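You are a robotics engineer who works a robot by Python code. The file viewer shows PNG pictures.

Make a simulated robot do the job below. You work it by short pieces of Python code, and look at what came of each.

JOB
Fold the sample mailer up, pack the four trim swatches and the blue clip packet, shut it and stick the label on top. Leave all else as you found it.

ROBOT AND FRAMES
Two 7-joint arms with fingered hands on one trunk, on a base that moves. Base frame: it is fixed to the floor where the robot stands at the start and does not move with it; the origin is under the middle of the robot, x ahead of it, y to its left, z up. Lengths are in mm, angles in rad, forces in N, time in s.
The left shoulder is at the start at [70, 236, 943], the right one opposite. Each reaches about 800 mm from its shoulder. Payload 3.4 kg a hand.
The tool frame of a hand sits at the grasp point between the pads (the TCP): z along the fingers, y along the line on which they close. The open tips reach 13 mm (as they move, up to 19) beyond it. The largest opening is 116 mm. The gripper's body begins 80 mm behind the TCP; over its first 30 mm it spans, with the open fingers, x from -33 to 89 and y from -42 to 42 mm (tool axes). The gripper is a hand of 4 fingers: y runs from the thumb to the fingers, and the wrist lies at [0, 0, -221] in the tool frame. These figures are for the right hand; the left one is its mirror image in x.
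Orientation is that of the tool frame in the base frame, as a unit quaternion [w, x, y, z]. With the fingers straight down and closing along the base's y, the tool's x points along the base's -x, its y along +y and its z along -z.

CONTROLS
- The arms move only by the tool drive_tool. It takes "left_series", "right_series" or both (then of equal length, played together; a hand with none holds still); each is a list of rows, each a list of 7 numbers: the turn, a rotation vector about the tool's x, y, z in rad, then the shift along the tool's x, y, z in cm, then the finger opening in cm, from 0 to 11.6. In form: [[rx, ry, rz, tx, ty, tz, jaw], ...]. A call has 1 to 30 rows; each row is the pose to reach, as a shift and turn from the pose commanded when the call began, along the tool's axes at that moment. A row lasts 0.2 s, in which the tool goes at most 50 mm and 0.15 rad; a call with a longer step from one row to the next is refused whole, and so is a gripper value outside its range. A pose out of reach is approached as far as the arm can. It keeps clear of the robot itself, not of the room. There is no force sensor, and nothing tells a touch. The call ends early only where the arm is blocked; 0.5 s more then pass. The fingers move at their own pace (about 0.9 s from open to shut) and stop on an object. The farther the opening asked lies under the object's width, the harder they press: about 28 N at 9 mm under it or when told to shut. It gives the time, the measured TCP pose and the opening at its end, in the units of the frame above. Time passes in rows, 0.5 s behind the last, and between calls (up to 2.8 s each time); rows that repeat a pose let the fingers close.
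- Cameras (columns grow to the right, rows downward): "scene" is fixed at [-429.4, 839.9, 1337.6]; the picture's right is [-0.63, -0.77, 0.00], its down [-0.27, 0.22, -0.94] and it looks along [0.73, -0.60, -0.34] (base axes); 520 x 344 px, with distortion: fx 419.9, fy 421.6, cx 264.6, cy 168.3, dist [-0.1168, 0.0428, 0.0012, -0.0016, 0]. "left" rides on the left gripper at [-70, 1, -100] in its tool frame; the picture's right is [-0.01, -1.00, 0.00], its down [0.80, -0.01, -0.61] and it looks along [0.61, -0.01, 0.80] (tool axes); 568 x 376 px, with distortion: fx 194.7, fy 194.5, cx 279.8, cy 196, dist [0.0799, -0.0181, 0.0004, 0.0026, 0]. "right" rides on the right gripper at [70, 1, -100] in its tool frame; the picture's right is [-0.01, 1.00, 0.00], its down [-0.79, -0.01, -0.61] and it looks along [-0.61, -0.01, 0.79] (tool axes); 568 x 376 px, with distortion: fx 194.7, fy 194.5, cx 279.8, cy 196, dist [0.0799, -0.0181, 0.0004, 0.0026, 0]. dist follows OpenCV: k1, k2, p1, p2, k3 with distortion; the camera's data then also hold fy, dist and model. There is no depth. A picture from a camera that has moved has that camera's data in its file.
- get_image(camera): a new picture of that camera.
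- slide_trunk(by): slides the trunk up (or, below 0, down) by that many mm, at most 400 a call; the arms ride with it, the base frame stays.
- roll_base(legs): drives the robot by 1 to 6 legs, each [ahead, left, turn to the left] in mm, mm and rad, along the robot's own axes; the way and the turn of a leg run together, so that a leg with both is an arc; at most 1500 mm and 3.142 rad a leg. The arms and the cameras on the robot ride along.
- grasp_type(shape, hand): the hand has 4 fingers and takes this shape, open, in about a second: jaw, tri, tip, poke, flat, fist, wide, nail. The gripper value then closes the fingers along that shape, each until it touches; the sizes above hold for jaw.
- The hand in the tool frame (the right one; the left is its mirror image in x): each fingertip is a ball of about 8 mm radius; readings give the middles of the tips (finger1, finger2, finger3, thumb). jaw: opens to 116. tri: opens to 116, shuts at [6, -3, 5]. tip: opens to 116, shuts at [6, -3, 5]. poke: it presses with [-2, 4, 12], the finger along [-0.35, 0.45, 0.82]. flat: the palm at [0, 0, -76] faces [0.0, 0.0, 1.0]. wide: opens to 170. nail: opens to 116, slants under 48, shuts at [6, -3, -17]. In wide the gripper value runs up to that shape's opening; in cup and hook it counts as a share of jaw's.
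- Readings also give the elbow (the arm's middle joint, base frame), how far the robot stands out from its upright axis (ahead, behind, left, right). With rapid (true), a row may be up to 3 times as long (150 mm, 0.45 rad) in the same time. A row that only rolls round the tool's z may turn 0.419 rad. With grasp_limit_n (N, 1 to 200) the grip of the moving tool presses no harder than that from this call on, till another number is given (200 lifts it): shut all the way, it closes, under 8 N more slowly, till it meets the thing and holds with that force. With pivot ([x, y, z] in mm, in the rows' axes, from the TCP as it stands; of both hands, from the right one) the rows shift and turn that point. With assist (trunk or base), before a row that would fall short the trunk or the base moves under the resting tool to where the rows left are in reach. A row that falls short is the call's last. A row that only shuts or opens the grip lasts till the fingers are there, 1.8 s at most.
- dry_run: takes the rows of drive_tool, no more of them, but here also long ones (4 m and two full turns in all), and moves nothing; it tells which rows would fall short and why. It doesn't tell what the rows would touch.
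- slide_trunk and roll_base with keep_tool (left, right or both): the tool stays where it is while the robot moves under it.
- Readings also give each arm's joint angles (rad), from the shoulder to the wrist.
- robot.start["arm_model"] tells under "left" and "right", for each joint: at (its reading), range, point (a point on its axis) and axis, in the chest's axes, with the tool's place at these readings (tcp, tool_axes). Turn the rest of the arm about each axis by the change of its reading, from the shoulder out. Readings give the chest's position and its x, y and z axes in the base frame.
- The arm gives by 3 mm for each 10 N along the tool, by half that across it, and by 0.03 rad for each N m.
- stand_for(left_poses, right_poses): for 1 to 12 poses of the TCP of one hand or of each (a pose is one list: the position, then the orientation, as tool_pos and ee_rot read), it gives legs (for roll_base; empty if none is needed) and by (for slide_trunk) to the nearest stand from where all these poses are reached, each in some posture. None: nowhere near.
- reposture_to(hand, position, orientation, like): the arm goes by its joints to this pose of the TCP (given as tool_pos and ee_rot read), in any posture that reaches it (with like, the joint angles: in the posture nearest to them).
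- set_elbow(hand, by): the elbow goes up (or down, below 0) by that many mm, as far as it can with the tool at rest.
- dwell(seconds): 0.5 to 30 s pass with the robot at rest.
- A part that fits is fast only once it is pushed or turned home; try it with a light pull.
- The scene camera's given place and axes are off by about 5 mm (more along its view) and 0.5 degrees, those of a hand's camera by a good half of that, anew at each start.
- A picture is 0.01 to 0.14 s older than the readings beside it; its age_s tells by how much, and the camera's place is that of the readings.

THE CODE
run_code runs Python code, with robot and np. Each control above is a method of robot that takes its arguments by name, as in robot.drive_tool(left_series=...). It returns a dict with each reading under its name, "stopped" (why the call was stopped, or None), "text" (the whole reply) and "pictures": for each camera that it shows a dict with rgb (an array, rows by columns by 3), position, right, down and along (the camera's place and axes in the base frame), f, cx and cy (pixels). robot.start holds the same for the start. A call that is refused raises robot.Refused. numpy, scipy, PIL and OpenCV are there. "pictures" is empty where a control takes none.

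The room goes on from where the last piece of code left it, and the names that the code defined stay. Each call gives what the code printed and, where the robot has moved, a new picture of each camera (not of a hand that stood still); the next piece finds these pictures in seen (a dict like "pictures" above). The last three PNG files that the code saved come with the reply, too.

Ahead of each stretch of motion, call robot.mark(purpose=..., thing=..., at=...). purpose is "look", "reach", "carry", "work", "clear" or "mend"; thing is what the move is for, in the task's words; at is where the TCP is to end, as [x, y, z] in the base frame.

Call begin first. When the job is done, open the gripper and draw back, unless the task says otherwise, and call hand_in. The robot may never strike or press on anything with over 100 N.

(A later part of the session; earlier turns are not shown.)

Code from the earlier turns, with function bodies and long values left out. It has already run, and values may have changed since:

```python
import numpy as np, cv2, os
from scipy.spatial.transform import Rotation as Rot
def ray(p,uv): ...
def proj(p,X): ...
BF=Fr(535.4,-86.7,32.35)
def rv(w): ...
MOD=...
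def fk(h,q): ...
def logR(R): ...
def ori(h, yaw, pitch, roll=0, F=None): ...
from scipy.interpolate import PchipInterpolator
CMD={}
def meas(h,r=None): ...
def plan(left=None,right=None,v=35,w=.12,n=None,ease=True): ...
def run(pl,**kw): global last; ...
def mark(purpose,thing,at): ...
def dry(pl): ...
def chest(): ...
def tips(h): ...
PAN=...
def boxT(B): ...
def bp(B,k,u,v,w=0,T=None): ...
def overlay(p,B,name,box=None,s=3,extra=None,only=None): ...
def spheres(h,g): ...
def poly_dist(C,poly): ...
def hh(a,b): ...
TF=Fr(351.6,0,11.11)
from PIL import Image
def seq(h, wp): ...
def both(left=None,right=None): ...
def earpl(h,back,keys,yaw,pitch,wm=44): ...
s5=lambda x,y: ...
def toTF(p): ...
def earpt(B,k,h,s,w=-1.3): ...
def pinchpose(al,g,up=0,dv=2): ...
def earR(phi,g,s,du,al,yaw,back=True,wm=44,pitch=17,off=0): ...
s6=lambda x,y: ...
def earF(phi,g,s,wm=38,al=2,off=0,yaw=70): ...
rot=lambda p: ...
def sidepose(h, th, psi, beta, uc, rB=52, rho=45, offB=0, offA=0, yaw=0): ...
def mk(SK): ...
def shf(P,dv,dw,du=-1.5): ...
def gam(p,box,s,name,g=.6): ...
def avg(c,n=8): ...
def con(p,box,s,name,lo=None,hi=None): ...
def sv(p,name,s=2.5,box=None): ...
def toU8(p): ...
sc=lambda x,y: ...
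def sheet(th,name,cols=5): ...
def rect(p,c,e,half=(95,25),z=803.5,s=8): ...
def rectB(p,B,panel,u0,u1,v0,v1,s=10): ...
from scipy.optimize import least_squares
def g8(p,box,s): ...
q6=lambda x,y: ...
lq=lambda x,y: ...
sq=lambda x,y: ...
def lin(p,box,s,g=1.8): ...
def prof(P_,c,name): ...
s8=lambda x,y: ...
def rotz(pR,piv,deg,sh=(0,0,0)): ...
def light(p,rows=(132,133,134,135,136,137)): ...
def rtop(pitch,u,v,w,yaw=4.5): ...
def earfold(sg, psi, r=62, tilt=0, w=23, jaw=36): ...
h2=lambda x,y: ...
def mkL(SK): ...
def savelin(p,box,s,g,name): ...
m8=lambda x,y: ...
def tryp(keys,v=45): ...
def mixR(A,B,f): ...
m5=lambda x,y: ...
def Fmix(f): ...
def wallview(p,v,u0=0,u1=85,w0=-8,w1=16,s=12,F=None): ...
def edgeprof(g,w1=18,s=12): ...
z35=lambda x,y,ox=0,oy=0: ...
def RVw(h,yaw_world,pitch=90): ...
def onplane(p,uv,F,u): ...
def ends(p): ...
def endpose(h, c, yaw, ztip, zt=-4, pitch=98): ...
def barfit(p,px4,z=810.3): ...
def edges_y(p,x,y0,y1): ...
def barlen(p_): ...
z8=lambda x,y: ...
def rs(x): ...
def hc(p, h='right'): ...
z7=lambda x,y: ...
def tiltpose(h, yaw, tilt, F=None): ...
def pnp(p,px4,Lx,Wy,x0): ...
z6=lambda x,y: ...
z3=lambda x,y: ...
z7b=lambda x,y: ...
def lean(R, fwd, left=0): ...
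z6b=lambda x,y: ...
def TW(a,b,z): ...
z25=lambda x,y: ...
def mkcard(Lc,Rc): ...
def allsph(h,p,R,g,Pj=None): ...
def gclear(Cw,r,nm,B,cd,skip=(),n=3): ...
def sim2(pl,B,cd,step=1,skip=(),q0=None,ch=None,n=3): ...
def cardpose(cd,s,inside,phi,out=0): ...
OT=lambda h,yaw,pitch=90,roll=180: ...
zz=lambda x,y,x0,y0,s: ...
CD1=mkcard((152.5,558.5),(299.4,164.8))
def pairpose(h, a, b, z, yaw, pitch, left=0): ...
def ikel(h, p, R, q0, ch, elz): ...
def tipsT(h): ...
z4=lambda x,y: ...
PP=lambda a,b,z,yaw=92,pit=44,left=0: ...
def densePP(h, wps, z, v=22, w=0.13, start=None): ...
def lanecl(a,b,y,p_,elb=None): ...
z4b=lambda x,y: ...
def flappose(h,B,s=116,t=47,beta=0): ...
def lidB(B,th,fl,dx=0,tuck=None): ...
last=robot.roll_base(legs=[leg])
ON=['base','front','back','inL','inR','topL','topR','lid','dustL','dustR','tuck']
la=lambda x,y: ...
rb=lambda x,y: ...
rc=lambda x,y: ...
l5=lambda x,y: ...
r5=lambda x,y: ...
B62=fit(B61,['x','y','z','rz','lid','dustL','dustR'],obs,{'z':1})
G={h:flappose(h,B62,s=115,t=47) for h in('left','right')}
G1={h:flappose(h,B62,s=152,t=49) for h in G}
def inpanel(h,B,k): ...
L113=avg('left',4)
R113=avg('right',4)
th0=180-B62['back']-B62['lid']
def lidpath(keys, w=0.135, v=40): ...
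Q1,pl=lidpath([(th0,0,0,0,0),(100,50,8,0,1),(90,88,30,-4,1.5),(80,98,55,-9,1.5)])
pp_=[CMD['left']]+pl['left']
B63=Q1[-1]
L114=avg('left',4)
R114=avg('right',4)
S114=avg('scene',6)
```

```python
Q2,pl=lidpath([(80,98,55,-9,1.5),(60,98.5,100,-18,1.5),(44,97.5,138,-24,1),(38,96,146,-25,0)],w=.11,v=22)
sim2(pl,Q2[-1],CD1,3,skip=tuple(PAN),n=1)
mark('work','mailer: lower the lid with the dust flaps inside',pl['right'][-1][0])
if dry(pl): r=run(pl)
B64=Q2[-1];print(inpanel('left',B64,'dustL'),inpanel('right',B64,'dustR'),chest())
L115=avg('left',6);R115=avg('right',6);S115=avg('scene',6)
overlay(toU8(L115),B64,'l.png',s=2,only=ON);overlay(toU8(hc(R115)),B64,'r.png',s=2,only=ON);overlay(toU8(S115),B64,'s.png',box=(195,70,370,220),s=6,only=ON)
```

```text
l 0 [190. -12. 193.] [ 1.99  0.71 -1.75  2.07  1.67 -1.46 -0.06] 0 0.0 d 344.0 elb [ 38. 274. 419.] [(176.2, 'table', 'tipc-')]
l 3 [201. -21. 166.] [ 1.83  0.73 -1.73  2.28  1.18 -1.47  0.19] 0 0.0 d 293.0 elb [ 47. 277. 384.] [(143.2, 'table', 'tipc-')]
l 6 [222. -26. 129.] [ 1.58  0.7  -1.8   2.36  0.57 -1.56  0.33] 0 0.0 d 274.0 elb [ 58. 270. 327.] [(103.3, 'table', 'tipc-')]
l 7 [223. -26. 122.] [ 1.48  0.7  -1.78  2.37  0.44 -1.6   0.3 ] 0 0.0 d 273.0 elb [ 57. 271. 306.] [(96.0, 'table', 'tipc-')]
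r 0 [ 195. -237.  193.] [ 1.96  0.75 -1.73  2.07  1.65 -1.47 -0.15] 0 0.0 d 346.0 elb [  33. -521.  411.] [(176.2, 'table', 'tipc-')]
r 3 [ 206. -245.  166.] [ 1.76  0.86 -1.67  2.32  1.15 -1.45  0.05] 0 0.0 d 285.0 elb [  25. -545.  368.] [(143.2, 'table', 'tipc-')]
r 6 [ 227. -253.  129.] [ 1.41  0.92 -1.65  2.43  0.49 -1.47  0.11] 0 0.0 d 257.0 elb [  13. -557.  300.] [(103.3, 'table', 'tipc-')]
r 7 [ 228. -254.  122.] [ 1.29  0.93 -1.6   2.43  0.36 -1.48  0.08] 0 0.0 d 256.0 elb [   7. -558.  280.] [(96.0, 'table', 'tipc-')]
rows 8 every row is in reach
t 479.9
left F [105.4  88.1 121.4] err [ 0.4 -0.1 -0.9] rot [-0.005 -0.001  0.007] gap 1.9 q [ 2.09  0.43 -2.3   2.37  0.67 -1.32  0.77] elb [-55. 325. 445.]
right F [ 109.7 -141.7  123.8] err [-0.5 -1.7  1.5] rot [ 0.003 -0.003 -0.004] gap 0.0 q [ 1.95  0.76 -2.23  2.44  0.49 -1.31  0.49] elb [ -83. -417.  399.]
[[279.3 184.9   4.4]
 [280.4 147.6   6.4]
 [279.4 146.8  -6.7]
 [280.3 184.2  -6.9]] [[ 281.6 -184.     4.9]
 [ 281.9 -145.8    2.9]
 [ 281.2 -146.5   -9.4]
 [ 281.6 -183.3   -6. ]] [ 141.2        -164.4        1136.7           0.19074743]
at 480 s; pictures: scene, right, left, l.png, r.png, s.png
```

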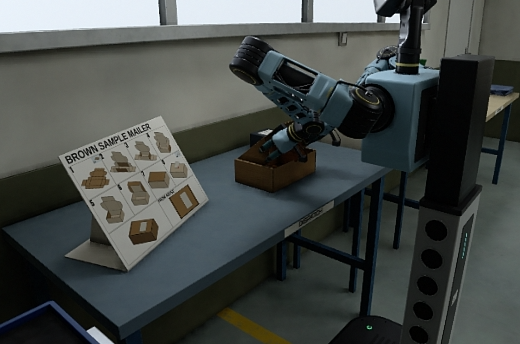

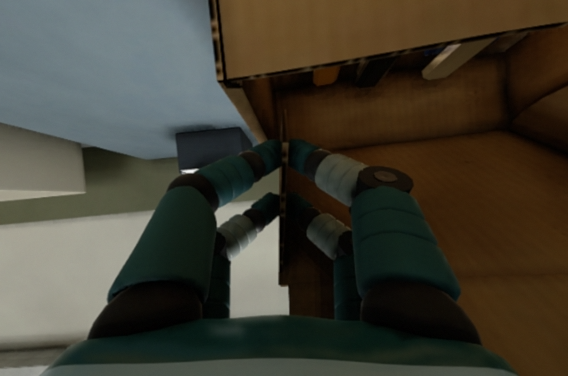

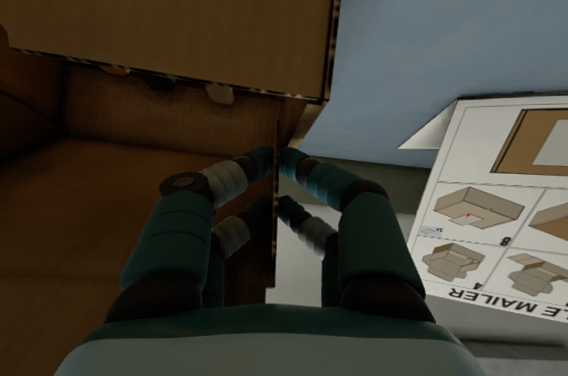

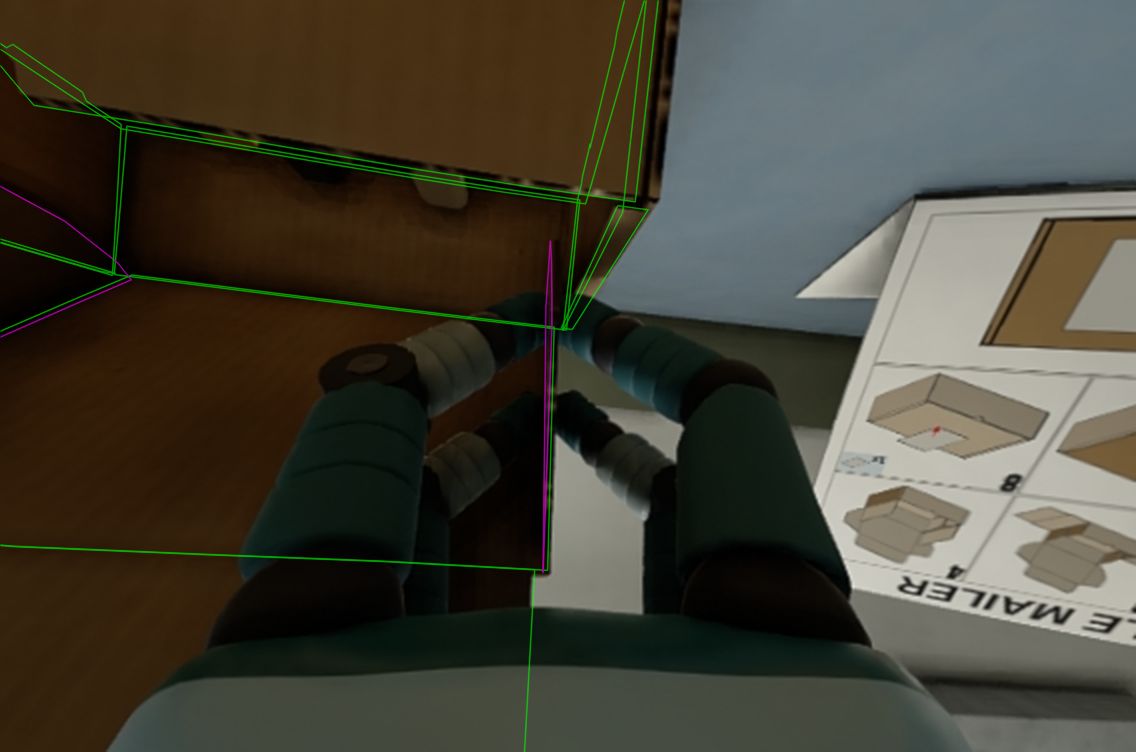

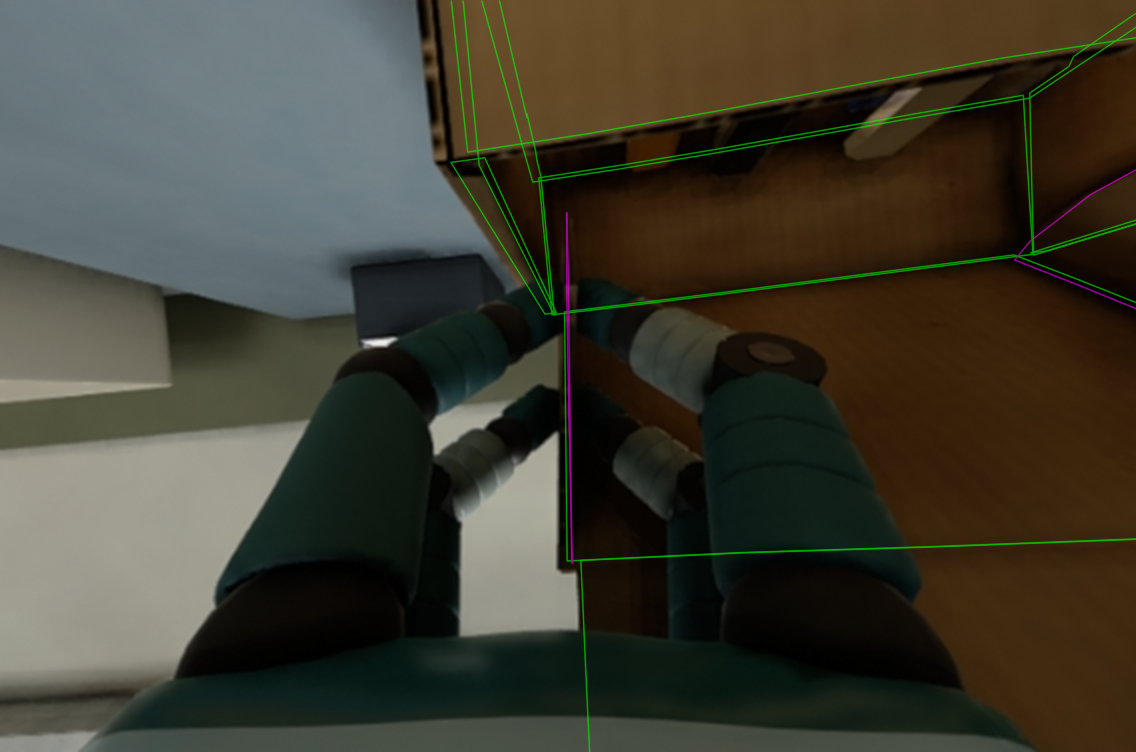

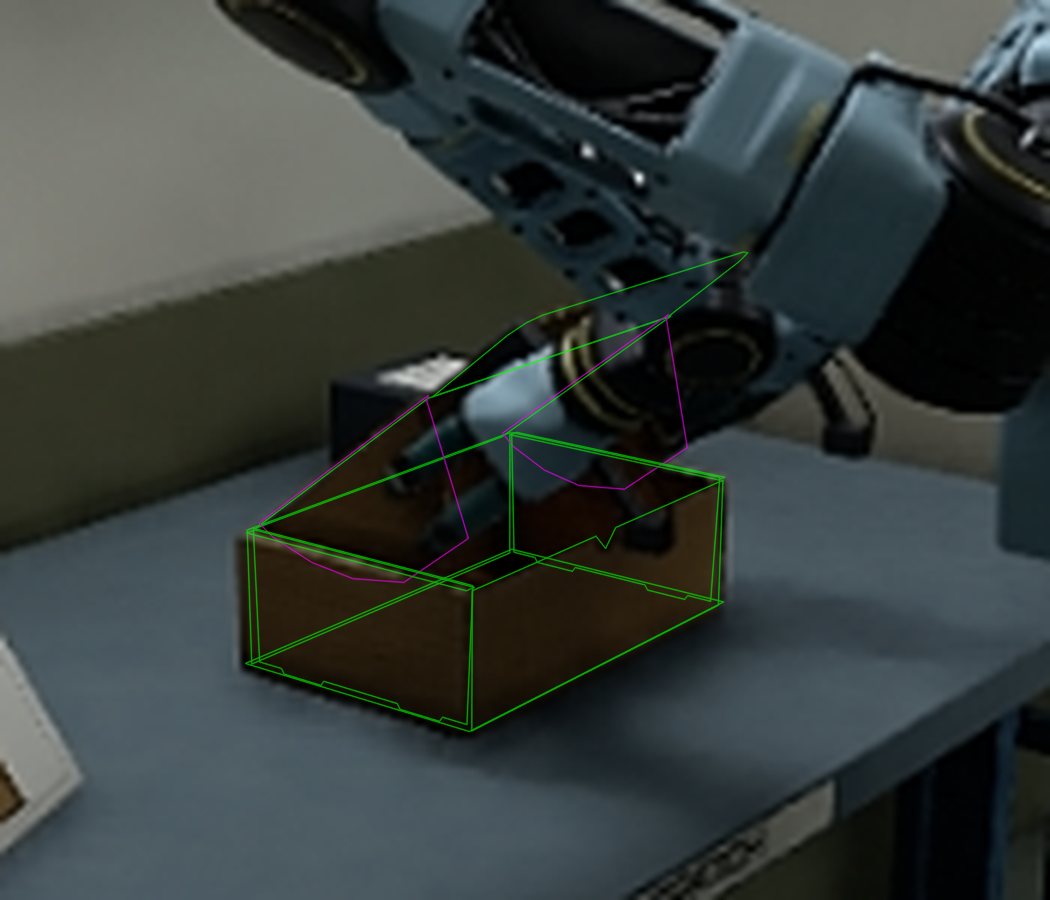

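```python
print(MOD['left']['rng'].round(2))
def shoulder(h):
    q=np.array(last[h+'_joint angles']);ch=chest();return fk(h,q)[2][1]@rv(np.array([0,0,ch[3]])).T+ch[:3]
def pan_d(Cb,B,keys):
    T=boxT(B);return np.stack([np.hypot(poly_dist((Cb-T[k][1])@T[k][0],PAN[k][3]),np.maximum(np.abs(((Cb-T[k][1])@T[k][0])[:,2]+1.3)-1.3,0)) for k in keys]).min(0)
def optpath(h,init,B,keys,margin,dmin=262,dmax=560,nfix=0,extra=None,it=40):
    # init: rows (p,R,jaw); the last row and the first nfix stay
    P0=np.array([x[0] for x in init]);R0=Rot.from_matrix([x[1] for x in init]);J=[x[2] for x in init];N=len(init);sh=shoulder(h);SP=[spheres(h,g) for g in J]
    Cs=np.array([s[0] for s in SP]);rs_=np.array([s[1] for s in SP]);M=np.broadcast_to(margin,N).astype(float)[:,None]
    def dec(x):
        X=np.zeros((N,6));X[nfix:-1]=x.reshape(-1,6);return P0+X[:,:3],(Rot.from_rotvec(X[:,3:]/200)*R0)
    def f(x):
        P,R=dec(x);Rm=R.as_matrix();C=np.einsum('nij,nkj->nki',Rm,Cs)+P[:,None];Cm=(C[1:]+C[:-1])/2
        Ca=np.r_[C,Cm];d=pan_d(BF.l(Ca.reshape(-1,3)),B,keys).reshape(len(Ca),-1)-np.r_[rs_,rs_[1:]]
        if extra is not None: d=np.minimum(d,extra(Ca.reshape(-1,3)).reshape(len(Ca),-1)-np.r_[rs_,rs_[1:]])
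        c=np.sqrt((np.maximum(0,np.r_[M,np.minimum(M[1:],M[:-1])]-d)**2).sum(1)+1e-9)*5
        ds=np.linalg.norm(P-221*Rm[:,:,2]-sh,axis=1)
        Pa=np.r_[[CMD[h][0]]*2,P,P[-1:]];Ra=Rot.concatenate([Rot.from_matrix([CMD[h][1]]*2),R,R[-1:]]);dp=np.diff(Pa,axis=0);dr=(Ra[1:]*Ra[:-1].inv()).as_rotvec()
        return np.r_[c,3*np.maximum(0,dmin-ds),3*np.maximum(0,ds-dmax),.5*np.diff(dp,axis=0).ravel(),100*np.diff(dr,axis=0).ravel(),.1*dp.ravel(),10*dr.ravel(),3*np.maximum(0,np.linalg.norm(dp,axis=1)-44),2000*np.maximum(0,np.linalg.norm(dr,axis=1)-.138)]
    s=least_squares(f,np.zeros((N-1-nfix)*6),max_nfev=it,diff_step=None);P,R=dec(s.x);return [(p,r_,g) for p,r_,g in zip(P,R.as_matrix(),J)]
def lidpt(B,s,n,v): return BF.w(bp(B,'lid',164+s,v,-2.6-n))
def tuckpose(B,t,v,pitch,gap=0):
    # closed left hand, x along the crease, tips on the tuck's outer face
    R=ori('left',B['rz'],pitch,270);return BF.w(bp(B,'tuck',324+t,v,-2.6-8.5-gap))-5*R[:,2],R
B64['tuck']=-2
rz=B64['rz'];O=lambda y,p_,r_:ori('left',rz+y,p_,r_)
pA,RA=tuckpose(B64,54,-15,84,gap=10)
init=seq('left',[(CMD['left'][0],CMD['left'][1],20,1),(lidpt(B64,148,-66,116),O(14,42,180),20,3),(lidpt(B64,152,-66,145),O(16,42,185),0,1),(lidpt(B64,135,-35,190),O(14,48,205),0,2),(lidpt(B64,150,35,185),O(5,62,230),0,4),(lidpt(B64,195,45,90),O(0,76,255),0,4),(pA,RA,0,3)])
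KEYS=['lid','tuck','dustL','dustR','front','sideL','topL','sideR','topR','back']
import time;t0=time.time()
sL=optpath('left',init,B64,KEYS,[2,3,4,6]+[9]*(len(init)-5)+[5],nfix=1);print(time.time()-t0)
sim2({'left':sL},B64,CD1,1,n=2);dry({'left':sL})
```

```text
[[-1.15  2.97]
 [-0.4   2.57]
 [-2.57  2.57]
 [ 0.03  2.51]
 [-2.86  2.86]
 [-2.01  2.01]
 [-3.    3.  ]]
55.92769455909729
l 0 [223. -26. 122.] [ 1.77  0.62 -2.04  2.36  0.54 -1.49  0.5 ] 0 0.0 d 273.0 elb [ 66. 254. 369.] [(7.3, 'topL', 'tipc-'), (8.6, 'sideL', 'tipc-')]
l 1 [212. -26. 126.] [ 1.66  0.64 -1.91  2.38  0.57 -1.59  0.38] 0 0.0 d 269.0 elb [ 66. 258. 345.] [(7.3, 'dustL', 'tipc+'), (11.8, 'topL', 'tipc-')]
l 2 [196. -24. 131.] [ 1.69  0.62 -1.88  2.4   0.69 -1.64  0.34] 0 0.0 d 264.0 elb [ 69. 252. 354.] [(6.6, 'dustL', 'tipb+'), (16.1, 'tuck', 'palm')]
l 3 [182. -19. 137.] [ 1.79  0.58 -1.9   2.41  0.86 -1.64  0.3 ] 0 0.0 d 262.0 elb [ 70. 244. 379.] [(6.0, 'dustL', 'tipb+'), (18.5, 'tuck', 'palm')]
l 4 [175.  -7. 142.] [ 1.88  0.59 -1.92  2.41  1.   -1.62  0.2 ] 0 0.0 d 262.0 elb [ 64. 247. 398.] [(11.2, 'dustL', 'tipb+'), (18.0, 'tuck', 'palm')]
l 5 [175.   9. 146.] [ 1.91  0.66 -1.91  2.41  1.07 -1.6   0.03] 0 0.0 d 262.0 elb [ 54. 262. 403.] [(14.3, 'tuck', 'palm'), (20.3, 'dustL', 'tipb+')]
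l 6 [179.  25. 153.] [ 1.9   0.76 -1.87  2.41  1.11 -1.58 -0.19] 0 0.0 d 262.0 elb [ 40. 283. 397.] [(10.0, 'tuck', 'prob+'), (28.1, 'dustL', 'disb+')]
l 7 [187.  38. 164.] [ 1.88  0.85 -1.81  2.39  1.16 -1.57 -0.43] 0 0.0 d 266.0 elb [ 25. 303. 390.] [(9.9, 'tuck', 'prob+'), (33.4, 'dustL', 'midb+')]
l 8 [197.  44. 179.] [ 1.87  0.91 -1.73  2.34  1.23 -1.55 -0.67] 0 0.0 d 279.0 elb [ 14. 314. 387.] [(12.1, 'tuck', 'prob+'), (33.0, 'dustL', 'midb+')]
l 9 [208.  41. 195.] [ 1.88  0.91 -1.68  2.27  1.33 -1.53 -0.89] 0 0.0 d 298.0 elb [ 13. 315. 389.] [(11.1, 'tuck', 'knub+'), (32.9, 'dustL', 'disb+')]
l 10 [215.  29. 210.] [ 1.9   0.87 -1.65  2.17  1.43 -1.53 -1.07] 0 0.0 d 320.0 elb [ 20. 306. 396.] [(10.2, 'tuck', 'knub+'), (29.9, 'dustL', 'tipb+')]
l 11 [220.   6. 222.] [ 1.92  0.78 -1.63  2.08  1.53 -1.53 -1.21] 0 0.0 d 343.0 elb [ 33. 288. 407.] [(16.2, 'tuck', 'knub+'), (26.9, 'lid', 'tipb+')]
l 12 [220. -23. 231.] [ 1.94  0.67 -1.63  1.98  1.61 -1.53 -1.33] 0 0.0 d 366.0 elb [ 47. 264. 418.] [(10.2, 'tuck', 'knuc+'), (32.6, 'lid', 'tipc+')]
l 13 [217. -55. 237.] [ 1.96  0.55 -1.63  1.87  1.69 -1.54 -1.44] 0 0.0 d 389.0 elb [ 61. 235. 427.] [(13.6, 'tuck', 'midc+'), (38.3, 'lid', 'tipc+')]
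l 14 [212. -88. 240.] [ 1.96  0.43 -1.62  1.77  1.75 -1.55 -1.56] 0 0.0 d 411.0 elb [ 72. 204. 433.] [(14.7, 'tuck', 'tipc+'), (42.8, 'lid', 'tipc-')]
l 15 [ 206. -118.  241.] [ 1.96  0.32 -1.62  1.67  1.8  -1.57 -1.65] 0 0.0 d 431.0 elb [ 79. 174. 436.] [(12.6, 'tuck', 'tipc+'), (45.0, 'lid', 'tipc-')]
l 16 [ 199. -142.  240.] [ 1.96  0.23 -1.61  1.59  1.83 -1.58 -1.72] 0 0.0 d 446.0 elb [ 83. 150. 437.] [(9.0, 'tuck', 'tipc+'), (46.0, 'lid', 'tipb-')]
l 17 [ 194. -156.  239.] [ 1.95  0.18 -1.61  1.55  1.84 -1.59 -1.75] 0 0.0 d 454.0 elb [ 85. 136. 436.] [(4.7, 'tuck', 'tipc+'), (46.1, 'lid', 'tipb-')]
rows 18 every row is in reach
at 480 s; pictures: scene
```

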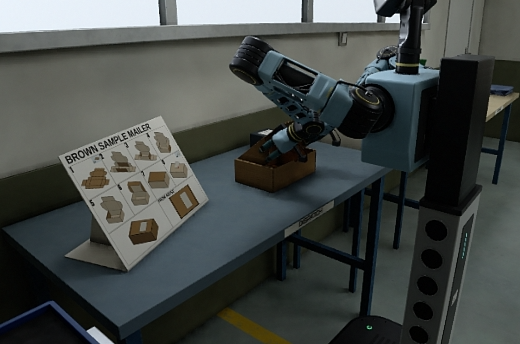

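```python
mark('reach','tuck flap of the mailer',sL[-1][0])
r=run({'left':sL})
print(inpanel('left',B64,'tuck'),inpanel('right',B64,'dustR'))
L116=avg('left',6);R116=avg('right',6);S116=avg('scene',6)
overlay(toU8(L116),B64,'l.png',s=2,only=ON);overlay(toU8(hc(R116)),B64,'r.png',s=2,only=ON);overlay(toU8(S116),B64,'s.png',box=(195,60,370,210),s=6,only=ON)
```

```text
t 485.5
left F [ 77.  -43.5 236.9] err [ 1.  -1.9 -1.7] rot [-0.003 -0.003  0.004] gap 0.0 q [ 2.15  0.15 -1.82  1.56  2.04 -1.43 -1.8 ] elb [-54. 244. 478.]
right F [ 111.1 -141.7  123.2] err [ 0.9 -1.7  0.9] rot [-0.004 -0.002 -0.003] gap 0.0 q [ 1.95  0.76 -2.23  2.44  0.49 -1.31  0.48] elb [ -83. -417.  399.]
[[381.    1.6 -17.2]
 [379.8 -35.6 -16.8]
 [372.6 -36.4 -23.5]
 [375.5   1.4 -24.1]] [[ 280.1 -183.6    4.8]
 [ 280.1 -145.5    3.8]
 [ 279.8 -145.4   -8.4]
 [ 278.8 -182.5   -6.5]]
at 485 s; pictures: scene, left, l.png, r.png, s.png
```

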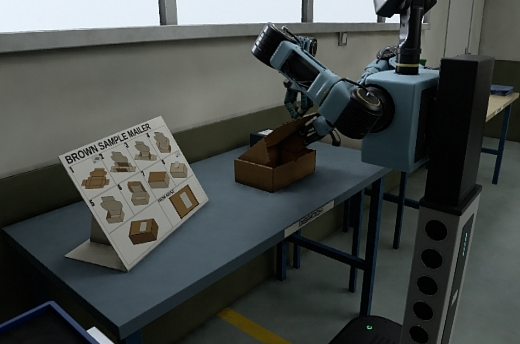

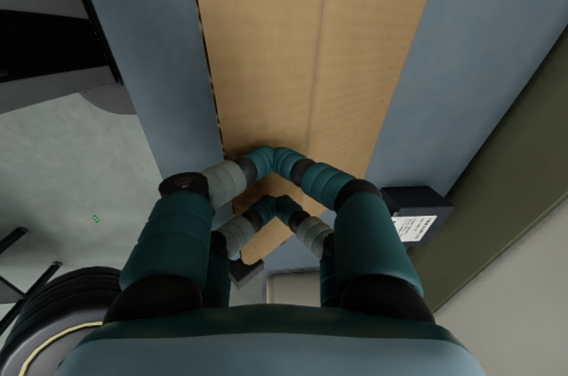

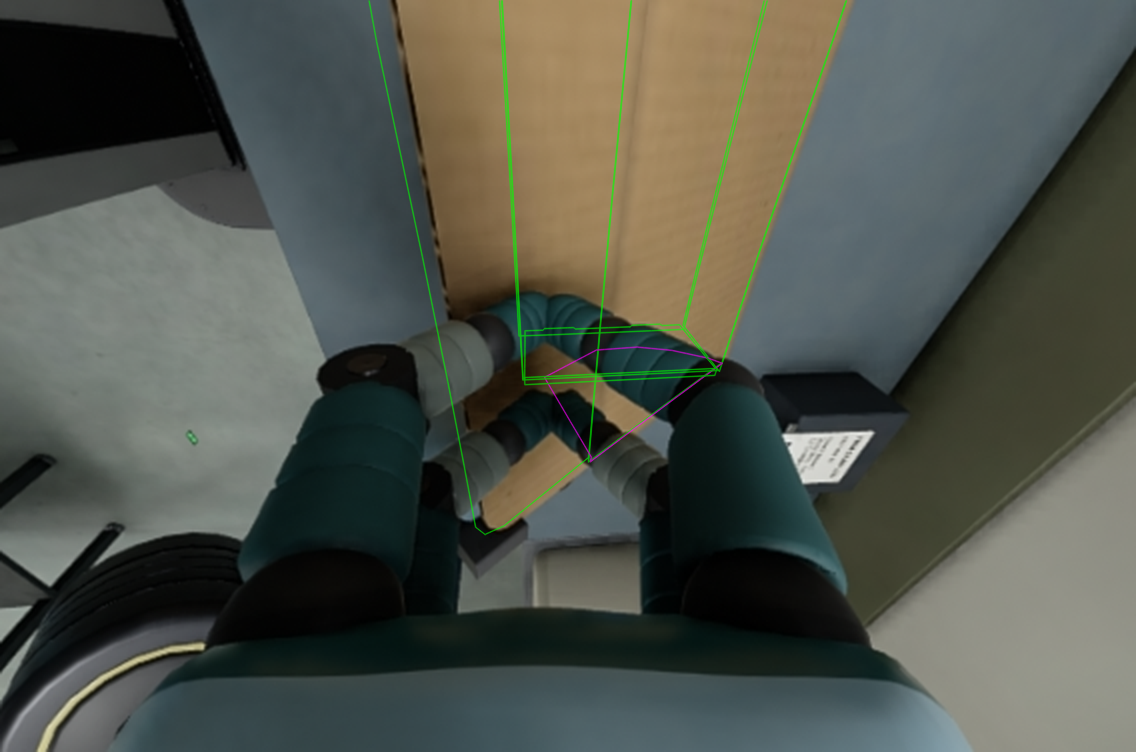

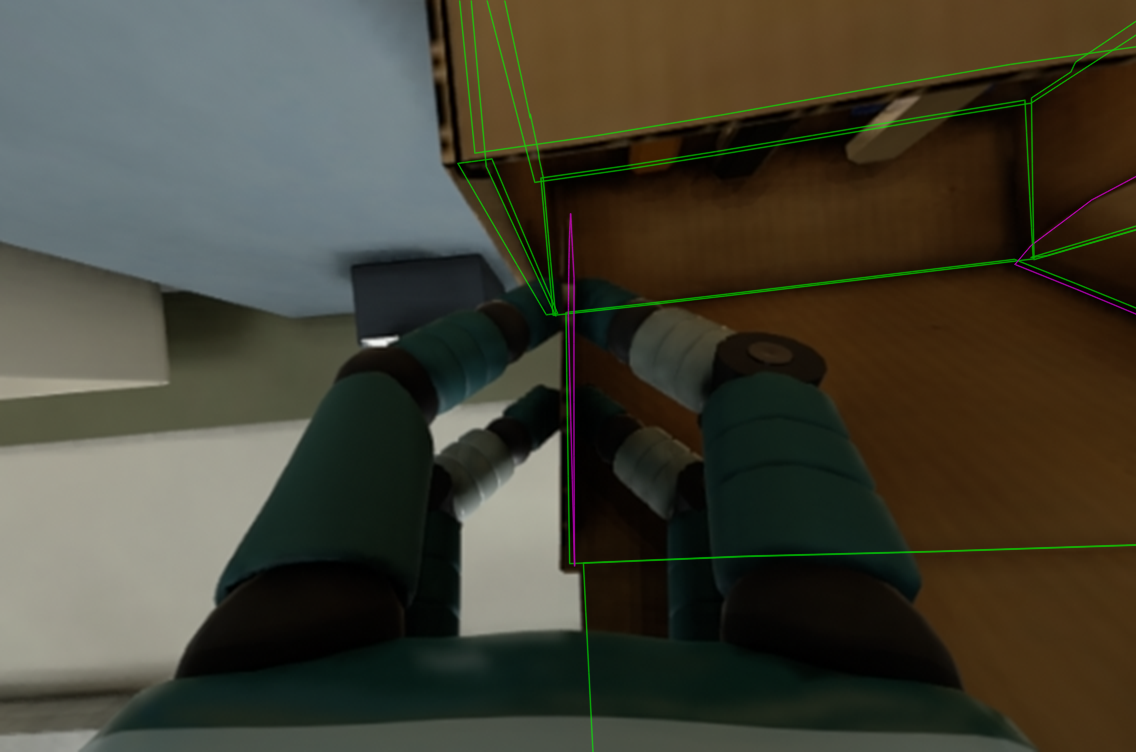

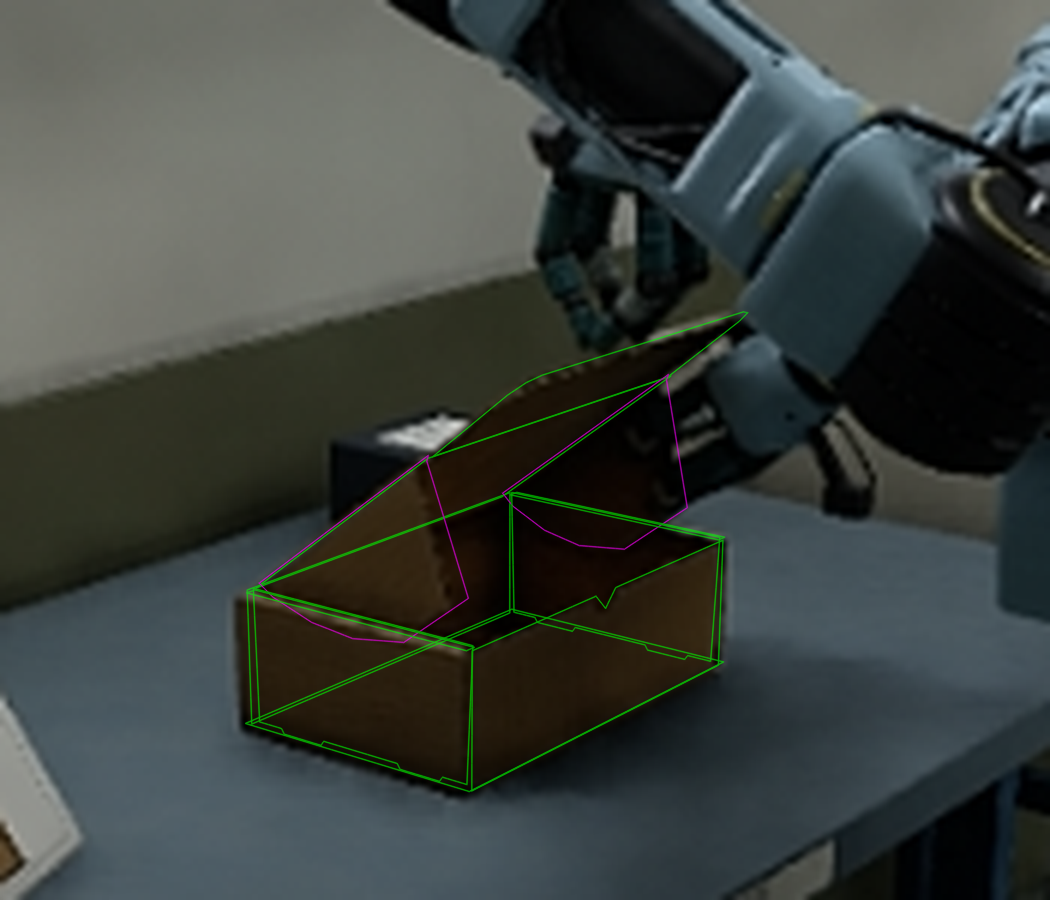

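```python
def edgefit(B,free,obs,lines,prior={}):
    # lines: (picture,(panel,u,v,w),(panel,u,v,w),pixel): the pixel lies on that edge
    def rs(x):
        b=dict(B);b.update(zip(free,x));T=boxT(b);r=[proj(p,BF.w(bp(b,*k,T=T)))[0]-uv for p,k,uv in obs];e=[]
        for p,k1,k2,uv in lines:
            A=BF.w(bp(b,*k1,T=T))-p['position'];C=BF.w(bp(b,*k2,T=T))-p['position'];n=np.cross(A,C);e.append(p['f']*ray(p,uv)[0]@n/np.linalg.norm(n))
        return np.r_[np.ravel(r),e,[(b[k]-B[k])/prior.get(k,60) for k in free]]
    s=least_squares(rs,[B[k] for k in free],loss='soft_l1');b=dict(B);b.update(zip(free,map(float,s.x)))
    print({k:round(b[k],1) for k in free},'res',s.fun[:-len(free)].round(1));return b
tip=(('tuck',403,100,-2.6),('tuck',403,-100,-2.6));cre=(('lid',324,100,-2.6),('lid',324,-100,-2.6));hin=(('lid',163,100,-2.6),('lid',163,-100,-2.6));ft=(('front',-163,100,-2.6),('front',-163,-100,-2.6))
R6h=hc(R116)
ln=[(L116,*tip,h2(398,10)),(L116,*tip,h2(441,260)),(L116,*cre,h2(644,10)),(L116,*cre,h2(617,270)),(L116,*hin,h2(853,2)),(L116,*hin,h2(730,350)),(R6h,*ft,h2(470,158)),(R6h,*ft,h2(1100,50)),(R6h,('lid',164,100,0),('lid',164,-100,0),h2(850,277))]
B65=edgefit(B64,['x','rz','lid','tuck','y'],[(L116,('lid',164,-119,-2.6),h2(722,368)),(R6h,('lid',324,-119,-1.3),h2(570,570))],ln,{'y':2})
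def backstop(B,gap=3,v=-25,tilt=-24,jaw=50,wtop=76):
    R=lean(tiltpose('right',B['rz']+1,tilt),2);X=BF.w(bp(B,'back',82+wtop-4,v+28,-2.6-8-gap))
    C=np.array([[19,jaw/2+8,5],[19,-jaw/2-8,5]]);c=C[np.argmax((C@R.T)[:,2])];return X-R@c,R
pB,RB=backstop(B65);print(TF.l(pB),np.linalg.norm(pB-221*RB[:,2]-shoulder('right')),gclear(*allsph('right',pB,RB,50),B65,None,n=5))
```

```text
{'x': 148.7, 'rz': 1.3, 'lid': 51.8, 'tuck': -3.3, 'y': -25.4} res [ 1.7 -2.1 -0.4 -0.7 -0.4  0.4  1.  -0.2  0.1  0.2 -3.7 -1.5  0.7]
[ 381.7568317  -165.70113562   65.91176691] 571.5753177430296 [(-0.1, 'back', 'knuc-'), (0.5, 'lid', 'knuc-'), (15.4, 'dustR', 'knuc-'), (20.4, 'inR', 'knuc-'), (21.3, 'eBR', 'knuc-')]
at 485 s; pictures: none, as the robot has not moved
```

```python
def backstop(B,gap=4,v=-25,tilt=-28,jaw=50,wtop=76):
    R=tiltpose('right',B['rz']+1,tilt);X=BF.w(bp(B,'back',82+wtop-4,v+28,-2.6-8-gap))
    C=np.array([[19,jaw/2+8,5],[19,-jaw/2-8,5]]);c=C[np.argmax((C@R.T)[:,2])];return X-R@c,R
pB,RB=backstop(B65);print(TF.l(pB),np.linalg.norm(pB-221*RB[:,2]-shoulder('right')),gclear(*allsph('right',pB,RB,50),B65,None,n=4))
Bt=dict(B65,tuck=2);pT_,RT_=tuckpose(Bt,54,-15,84,gap=3)
CL,rL,_=allsph('left',pT_,RT_,0)
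exL=lambda X:(np.linalg.norm(X[:,None]-CL[None,-12:],axis=2)-rL[None,-12:]).min(1)-12
O=lambda y,p_,r_:ori('right',rz+y,p_,r_)
init=seq('right',[(CMD['right'][0],CMD['right'][1],22,1),(lidpt(B65,148,-66,-117),O(-22,42,180),22,4),(lidpt(B65,150,-68,-148),O(-22,42,180),6,1),(lidpt(B65,115,-50,-190),O(-12,50,180),6,2),(lidpt(B65,30,-5,-205),O(15,60,190),30,3),(pB+BF.R@[22,-75,12],lean(RB,-4),50,4),(pB+BF.R@[14,-10,3],RB,50,2),(pB,RB,50,2)])
t0=time.time();sR=optpath('right',init,B65,KEYS,[2,3,4,5,6]+[9]*(len(init)-8)+[6,3,0],nfix=1,dmin=256,dmax=572,extra=exL,it=25);print(time.time()-t0)
sim2({'right':sR},B65,CD1,1,n=2);print([hh((pT_,RT_,0),x)[0] for x in sR]);dry({'right':sR})
```

```text
[ 383.06667549 -165.00650885   64.43026591] 564.815972536296 [(0.7, 'back', 'knuc-'), (2.3, 'lid', 'proc-'), (16.0, 'dustR', 'proc-'), (20.6, 'inR', 'knuc-')]
41.798823595047
r 0 [ 228. -254.  122.] [ 1.57  0.9  -1.89  2.43  0.41 -1.42  0.25] 0 0.0 d 256.0 elb [  22. -553.  328.] [(7.2, 'topR', 'tipc-'), (8.5, 'sideR', 'tipc-')]
r 1 [ 219. -251.  126.] [ 1.46  0.85 -1.75  2.43  0.44 -1.57  0.21] 0 0.0 d 256.0 elb [  30. -543.  308.] [(7.1, 'dustR', 'tipc-'), (11.3, 'topR', 'tipc-')]
r 2 [ 203. -250.  131.] [ 1.51  0.76 -1.76  2.43  0.56 -1.71  0.28] 0 0.0 d 256.0 elb [  47. -524.  318.] [(7.3, 'dustR', 'tipb-'), (17.7, 'topR', 'tipc-')]
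r 3 [ 188. -255.  136.] [ 1.68  0.67 -1.85  2.43  0.75 -1.76  0.41] 0 0.0 d 256.0 elb [  60. -506.  353.] [(7.8, 'dustR', 'tipb+'), (22.2, 'tuck', 'palm')]
r 4 [ 181. -268.  139.] [ 1.82  0.65 -1.94  2.43  0.89 -1.72  0.47] 0 0.0 d 256.0 elb [  59. -501.  384.] [(5.9, 'dustR', 'tipb+'), (21.4, 'tuck', 'palm')]
r 5 [ 186. -288.  137.] [ 1.83  0.74 -1.95  2.43  0.91 -1.68  0.39] 0 0.0 d 256.0 elb [  44. -522.  383.] [(13.2, 'dustR', 'disb+'), (14.4, 'tuck', 'palm')]
r 6 [ 199. -311.  134.] [ 1.74  0.91 -1.86  2.43  0.85 -1.62  0.21] 0 0.0 d 256.0 elb [  17. -557.  359.] [(8.9, 'tuck', 'palm'), (12.3, 'dustR', 'knub+')]
r 7 [ 222. -328.  131.] [ 1.61  1.05 -1.72  2.37  0.85 -1.5   0.  ] 0 0.0 d 271.0 elb [  -9. -579.  339.] [(14.0, 'dustR', 'knub+'), (15.8, 'tuck', 'palm')]
r 8 [ 251. -337.  128.] [ 1.51  1.1  -1.59  2.25  0.93 -1.37 -0.2 ] 0 0.0 d 301.0 elb [ -21. -587.  327.] [(14.4, 'dustR', 'knuc+'), (18.1, 'lid', 'knub+')]
r 9 [ 283. -338.  125.] [ 1.44  1.08 -1.49  2.08  1.06 -1.27 -0.41] 0 0.0 d 342.0 elb [ -17. -584.  318.] [(17.8, 'dustR', 'knuc+'), (19.7, 'lid', 'knuc+')]
r 10 [ 314. -331.  121.] [ 1.4   1.   -1.42  1.88  1.22 -1.21 -0.62] 0 0.0 d 387.0 elb [  -1. -572.  311.] [(17.2, 'dustR', 'knuc+'), (18.0, 'lid', 'knuc+')]
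r 11 [ 342. -318.  117.] [ 1.37  0.89 -1.36  1.66  1.36 -1.21 -0.81] 0 0.0 d 433.0 elb [  21. -552.  303.] [(17.2, 'dustR', 'disc+'), (17.6, 'lid', 'disc+')]
r 12 [ 364. -298.  112.] [ 1.35  0.76 -1.31  1.43  1.48 -1.24 -0.97] 0 0.0 d 474.0 elb [  44. -524.  295.] [(8.9, 'lid', 'tipc+'), (9.6, 'dustR', 'tipc+')]
r 13 [ 379. -274.  104.] [ 1.33  0.61 -1.27  1.22  1.55 -1.28 -1.08] 0 0.0 d 506.0 elb [  64. -492.  288.] [(11.4, 'lid', 'tipc+'), (14.0, 'back', 'tipc+')]
r 14 [ 387. -246.   94.] [ 1.32  0.48 -1.24  1.03  1.58 -1.32 -1.16] 0 0.0 d 531.0 elb [  80. -459.  282.] [(11.1, 'lid', 'tipc+'), (11.5, 'back', 'tipc+')]
r 15 [ 390. -219.   84.] [ 1.31  0.36 -1.21  0.87  1.59 -1.35 -1.21] 0 0.0 d 548.0 elb [  90. -427.  278.] [(9.7, 'back', 'midc-'), (9.9, 'sideR', 'midc-')]
r 16 [ 389. -195.   75.] [ 1.31  0.26 -1.18  0.75  1.59 -1.37 -1.23] 0 0.0 d 558.0 elb [  95. -400.  276.] [(6.0, 'back', 'knuc-'), (7.4, 'lid', 'knuc-')]
r 17 [ 386. -176.   68.] [ 1.3   0.19 -1.16  0.68  1.58 -1.37 -1.23] 0 0.0 d 563.0 elb [  97. -383.  274.] [(3.2, 'back', 'knuc-'), (4.2, 'lid', 'knuc-')]
r 18 [ 383. -165.   64.] [ 1.29  0.16 -1.15  0.66  1.56 -1.37 -1.22] 0 0.0 d 565.0 elb [  97. -374.  272.] [(0.7, 'back', 'knuc-'), (2.3, 'lid', 'proc-')]
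[43, 37, 31, 30, 32, 42, 55, 67, 83, 103, 119, 133, 144, 144, 138, 131, 125, 119, 116]
rows 19 every row is in reach
at 485 s; pictures: scene
```

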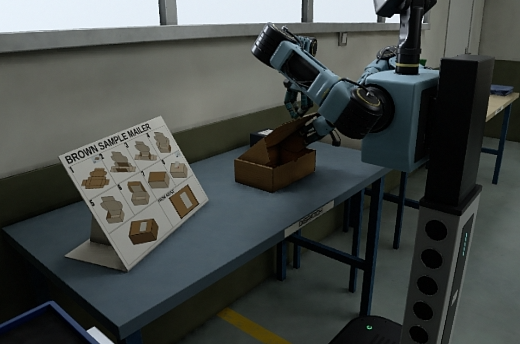

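```python
print([gclear(*allsph('right',p,R,j),B65,None,skip=tuple(PAN)+('table',),n=1)[0][0] for p,R,j in sR[8:]])
Bt=dict(B65,tuck=4);pT_,RT_=tuckpose(Bt,54,-15,84,gap=3)
sLh=seq('left',[(pT_,RT_,0,2)]);sRr=[(CMD['right'][0],CMD['right'][1],0)]*2+sR[:11]
pl={'left':sLh+[sLh[-1]]*(len(sRr)-2),'right':sRr}
mark('reach','back wall of the mailer: to steady it while the tuck is folded',pB)
r=run(pl)
print(inpanel('left',B65,'tuck'))
L117=avg('left',6);R117=avg('right',6);S117=avg('scene',6)
overlay(toU8(L117),B65,'l.png',s=2,only=ON);overlay(toU8(hc(R117)),B65,'r.png',s=2,only=ON);overlay(toU8(S117),B65,'s.png',box=(195,60,370,210),s=6,only=ON)
```

```text
[154.6, 124.5, 91.8, 61.6, 41.0, 41.0, 44.7, 56.9, 70.9, 86.7, 97.2]
t 489.8
left F [ 71.5 -43.6 230. ] err [ 1.5 -1.4 -2.1] rot [-0.001 -0.003  0.005] gap 0.0 q [ 2.16  0.16 -1.83  1.6   2.04 -1.4  -1.78] elb [-53. 248. 481.]
right F [ 196.8 -219.7  121.5] err [ 0.7 -2.8  0.2] rot [-0.003 -0.003  0.001] gap 31.3 q [ 1.94  0.96 -2.06  1.89  1.4  -0.95 -0.53] elb [-118. -452.  387.]
[[381.4   2.1  -3.2]
 [380.1 -35.   -2.9]
 [373.2 -35.9  -9.7]
 [376.3   1.8 -10.4]]
at 490 s; pictures: scene, right, left, l.png, r.png, s.png
```

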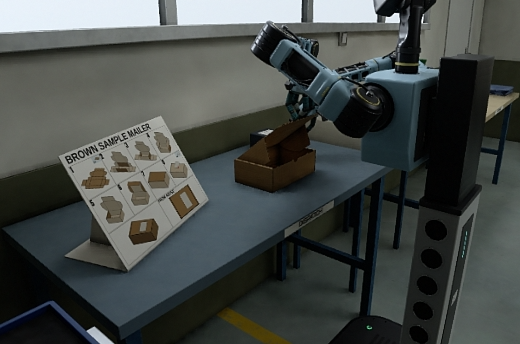

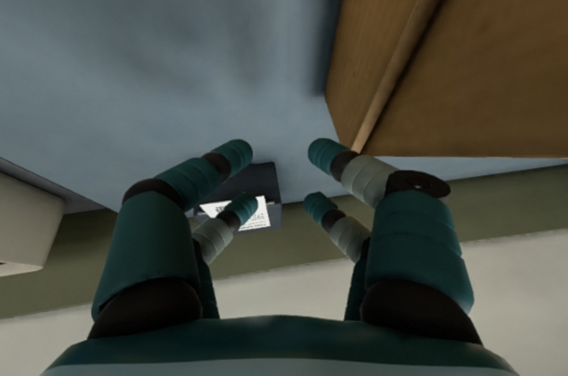

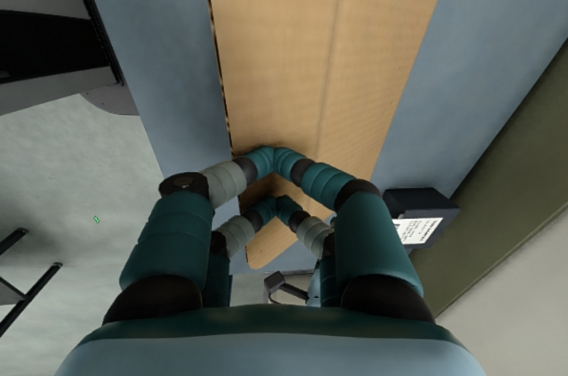

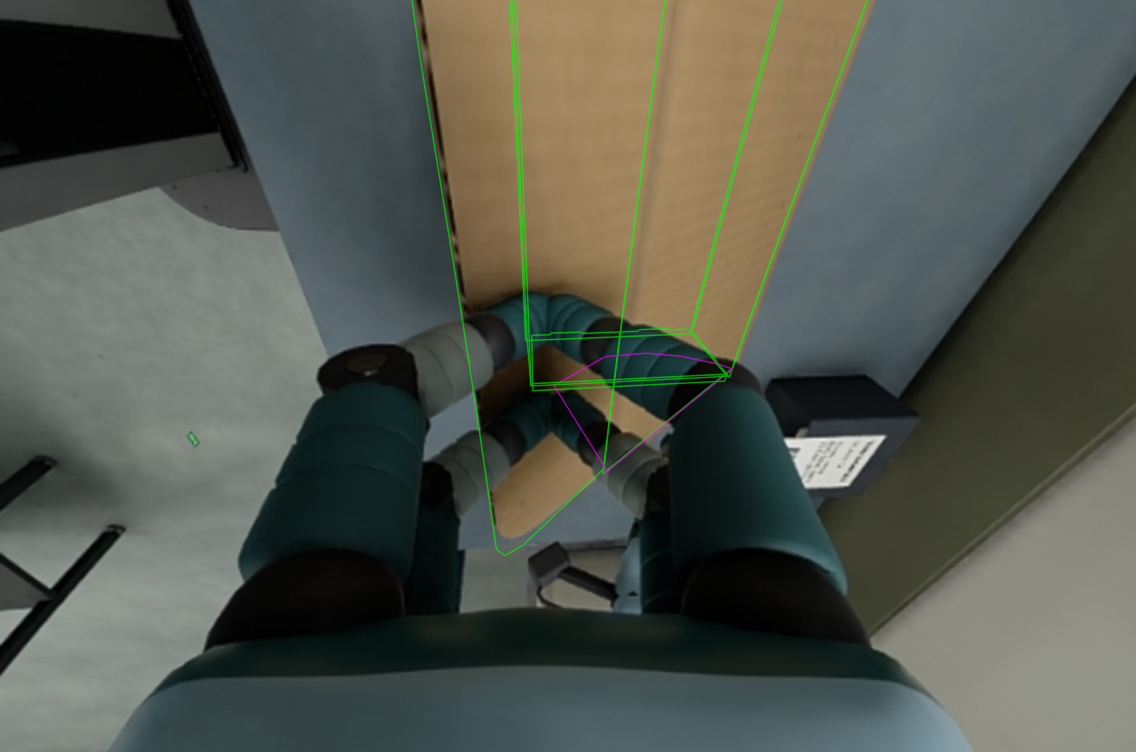

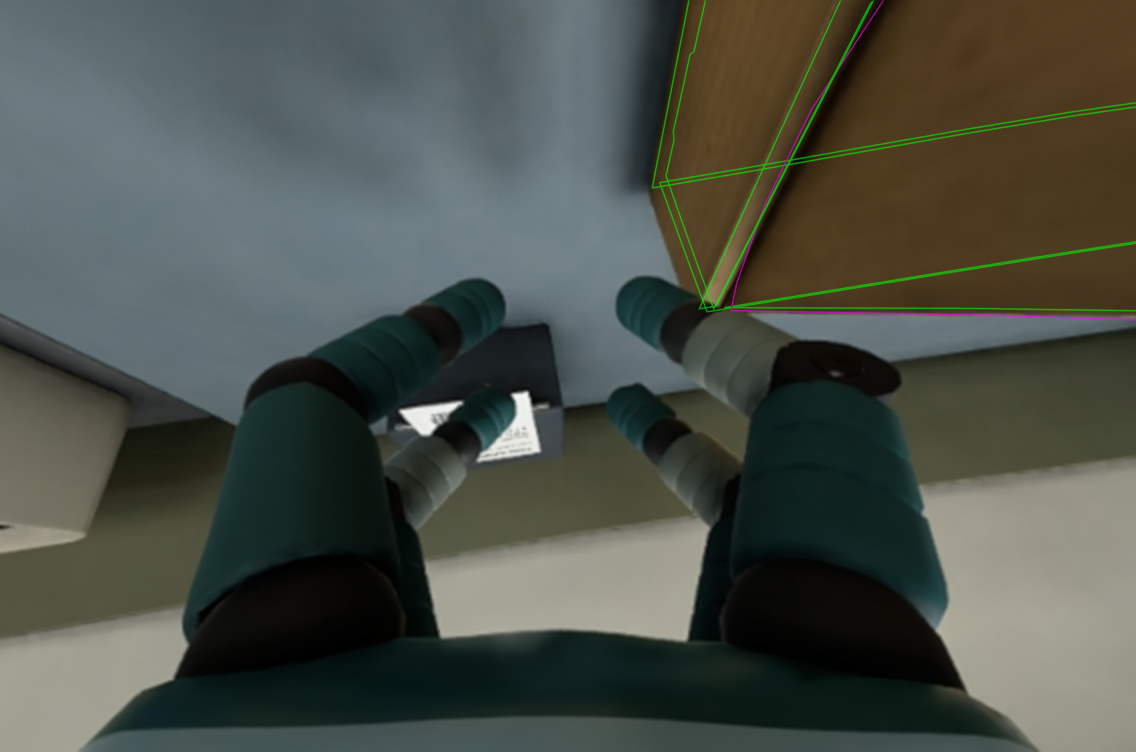

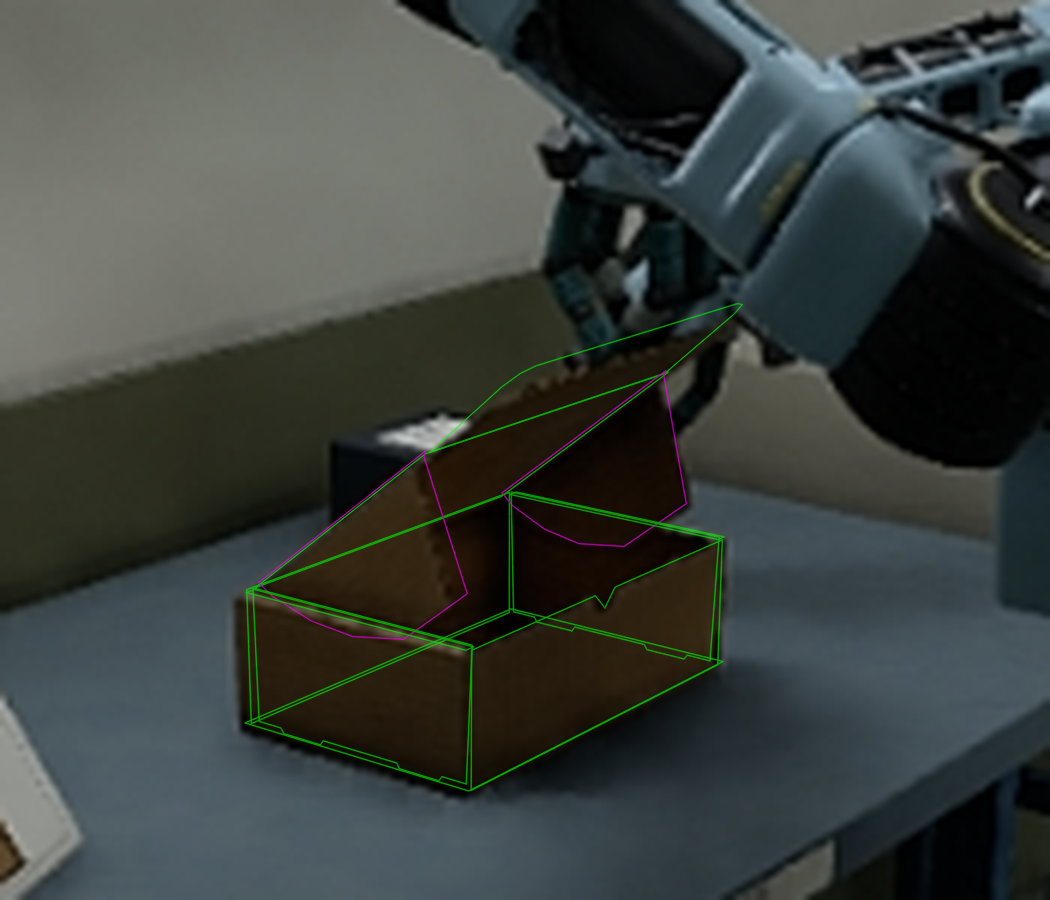

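```python
def tuckpath(B,keys,v=-15,w=.16):
    # keys: (theta,phi,t,pitch,gap)
    A=np.array(keys,float);d=np.diff(A,axis=0);T=np.r_[0,np.cumsum(np.maximum(np.radians(np.abs(d[:,1]))/w,np.abs(d[:,0])/3.5))]
    N=int(np.ceil(T[-1]+1));vel=np.ones(N);vel[0]=vel[-1]=.5;X=PchipInterpolator(T,A)(np.cumsum(vel)/vel.sum()*T[-1]*(1-1e-9));Q=[];o=[]
    for th,ph,t,pi_,g in X:
        b=dict(B,lid=180-B['back']-th,tuck=ph);Q.append(b);o.append((*tuckpose(b,t,v,pi_,g),0))
    return Q,o
B66=dict(B65,dustL=88,dustR=88)
Q3,sLt=tuckpath(B66,[(38.5,4,54,84,3),(38.5,45,50.5,72,1),(38,85,47,58,1),(36,108,45,50,2)])
sRb=sR[11:];print(len(sLt),len(sRb))
sLt2=[(CMD['left'][0],CMD['left'][1],0)]*3+sLt
pl={'left':sLt2,'right':sRb+[sRb[-1]]*(len(sLt2)-len(sRb))}
print([hh(a,b)[0] for a,b in zip(pl['left'],pl['right'])]);sim2({'left':sLt},Q3[-1],CD1,4,skip=('tuck','lid'),n=2)
mark('work','mailer: fold the tuck flap',sLt[-1][0])
if dry(pl): r=run(pl)
B67=Q3[-1];print(inpanel('left',B67,'tuck'),tips('right'))
L118=avg('left',6);R118=avg('right',4);S118=avg('scene',6)
overlay(toU8(L118),B67,'l.png',s=2,only=ON);overlay(toU8(hc(R118)),B67,'r.png',s=2,only=ON);overlay(toU8(S118),B67,'s.png',box=(195,60,370,210),s=6,only=ON)
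```

```text
13 8
[134, 144, 144, 139, 133, 127, 121, 116, 114, 111, 108, 104, 100, 96, 92, 90]
l 0 [ 184. -156.  228.] [ 1.99  0.19 -1.66  1.63  1.86 -1.52 -1.7 ] 0 0.0 d 438.0 elb [ 83. 139. 445.] [(90.7, 'dustR', 'tipb-'), (117.2, 'dustL', 'tipc-')]
l 4 [ 172. -157.  196.] [ 1.95  0.21 -1.68  1.85  1.62 -1.47 -1.49] 0 0.0 d 394.0 elb [ 87. 145. 435.] [(85.7, 'dustR', 'tipb-'), (98.6, 'front', 'tipb+')]
l 8 [ 178. -156.  167.] [ 1.93  0.18 -1.77  1.99  1.35 -1.44 -1.29] 0 0.0 d 364.0 elb [ 90. 138. 428.] [(66.7, 'front', 'tipb+'), (80.5, 'dustR', 'disb-')]
l 12 [ 192. -156.  144.] [ 1.88  0.14 -1.85  2.04  1.08 -1.48 -1.14] 0 0.0 d 352.0 elb [ 96. 126. 411.] [(42.8, 'front', 'tipb+'), (76.4, 'dustR', 'knub-')]
rows 16 every row is in reach
t 494.2
left F [ 75.  -41.8 142.9] err [ 0.8  0.3 -1.1] rot [-0.     0.002  0.   ] gap 0.0 q [ 2.3  -0.04 -2.1   2.04  1.35 -1.1  -0.99] elb [-76. 192. 503.]
right F [266.1 -52.   65.9] err [ 1.  -1.   1.5] rot [-0.003 -0.005  0.   ] gap 50.1 q [ 1.52  0.2  -1.78  0.71  2.16 -1.18 -1.25] elb [ -15. -272.  314.]
[[373.8   3.7 -16.1]
 [374.2 -33.3 -14.9]
 [366.2 -34.2  -9.2]
 [366.    3.5 -12.2]] [[244.9 -21.6  77.3]
 [284.1 -21.3  77.3]
 [286.1 -79.1  47.3]
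 [249.1 -79.3  45.4]]
at 494 s; pictures: scene, right, left, l.png, r.png, s.png
```

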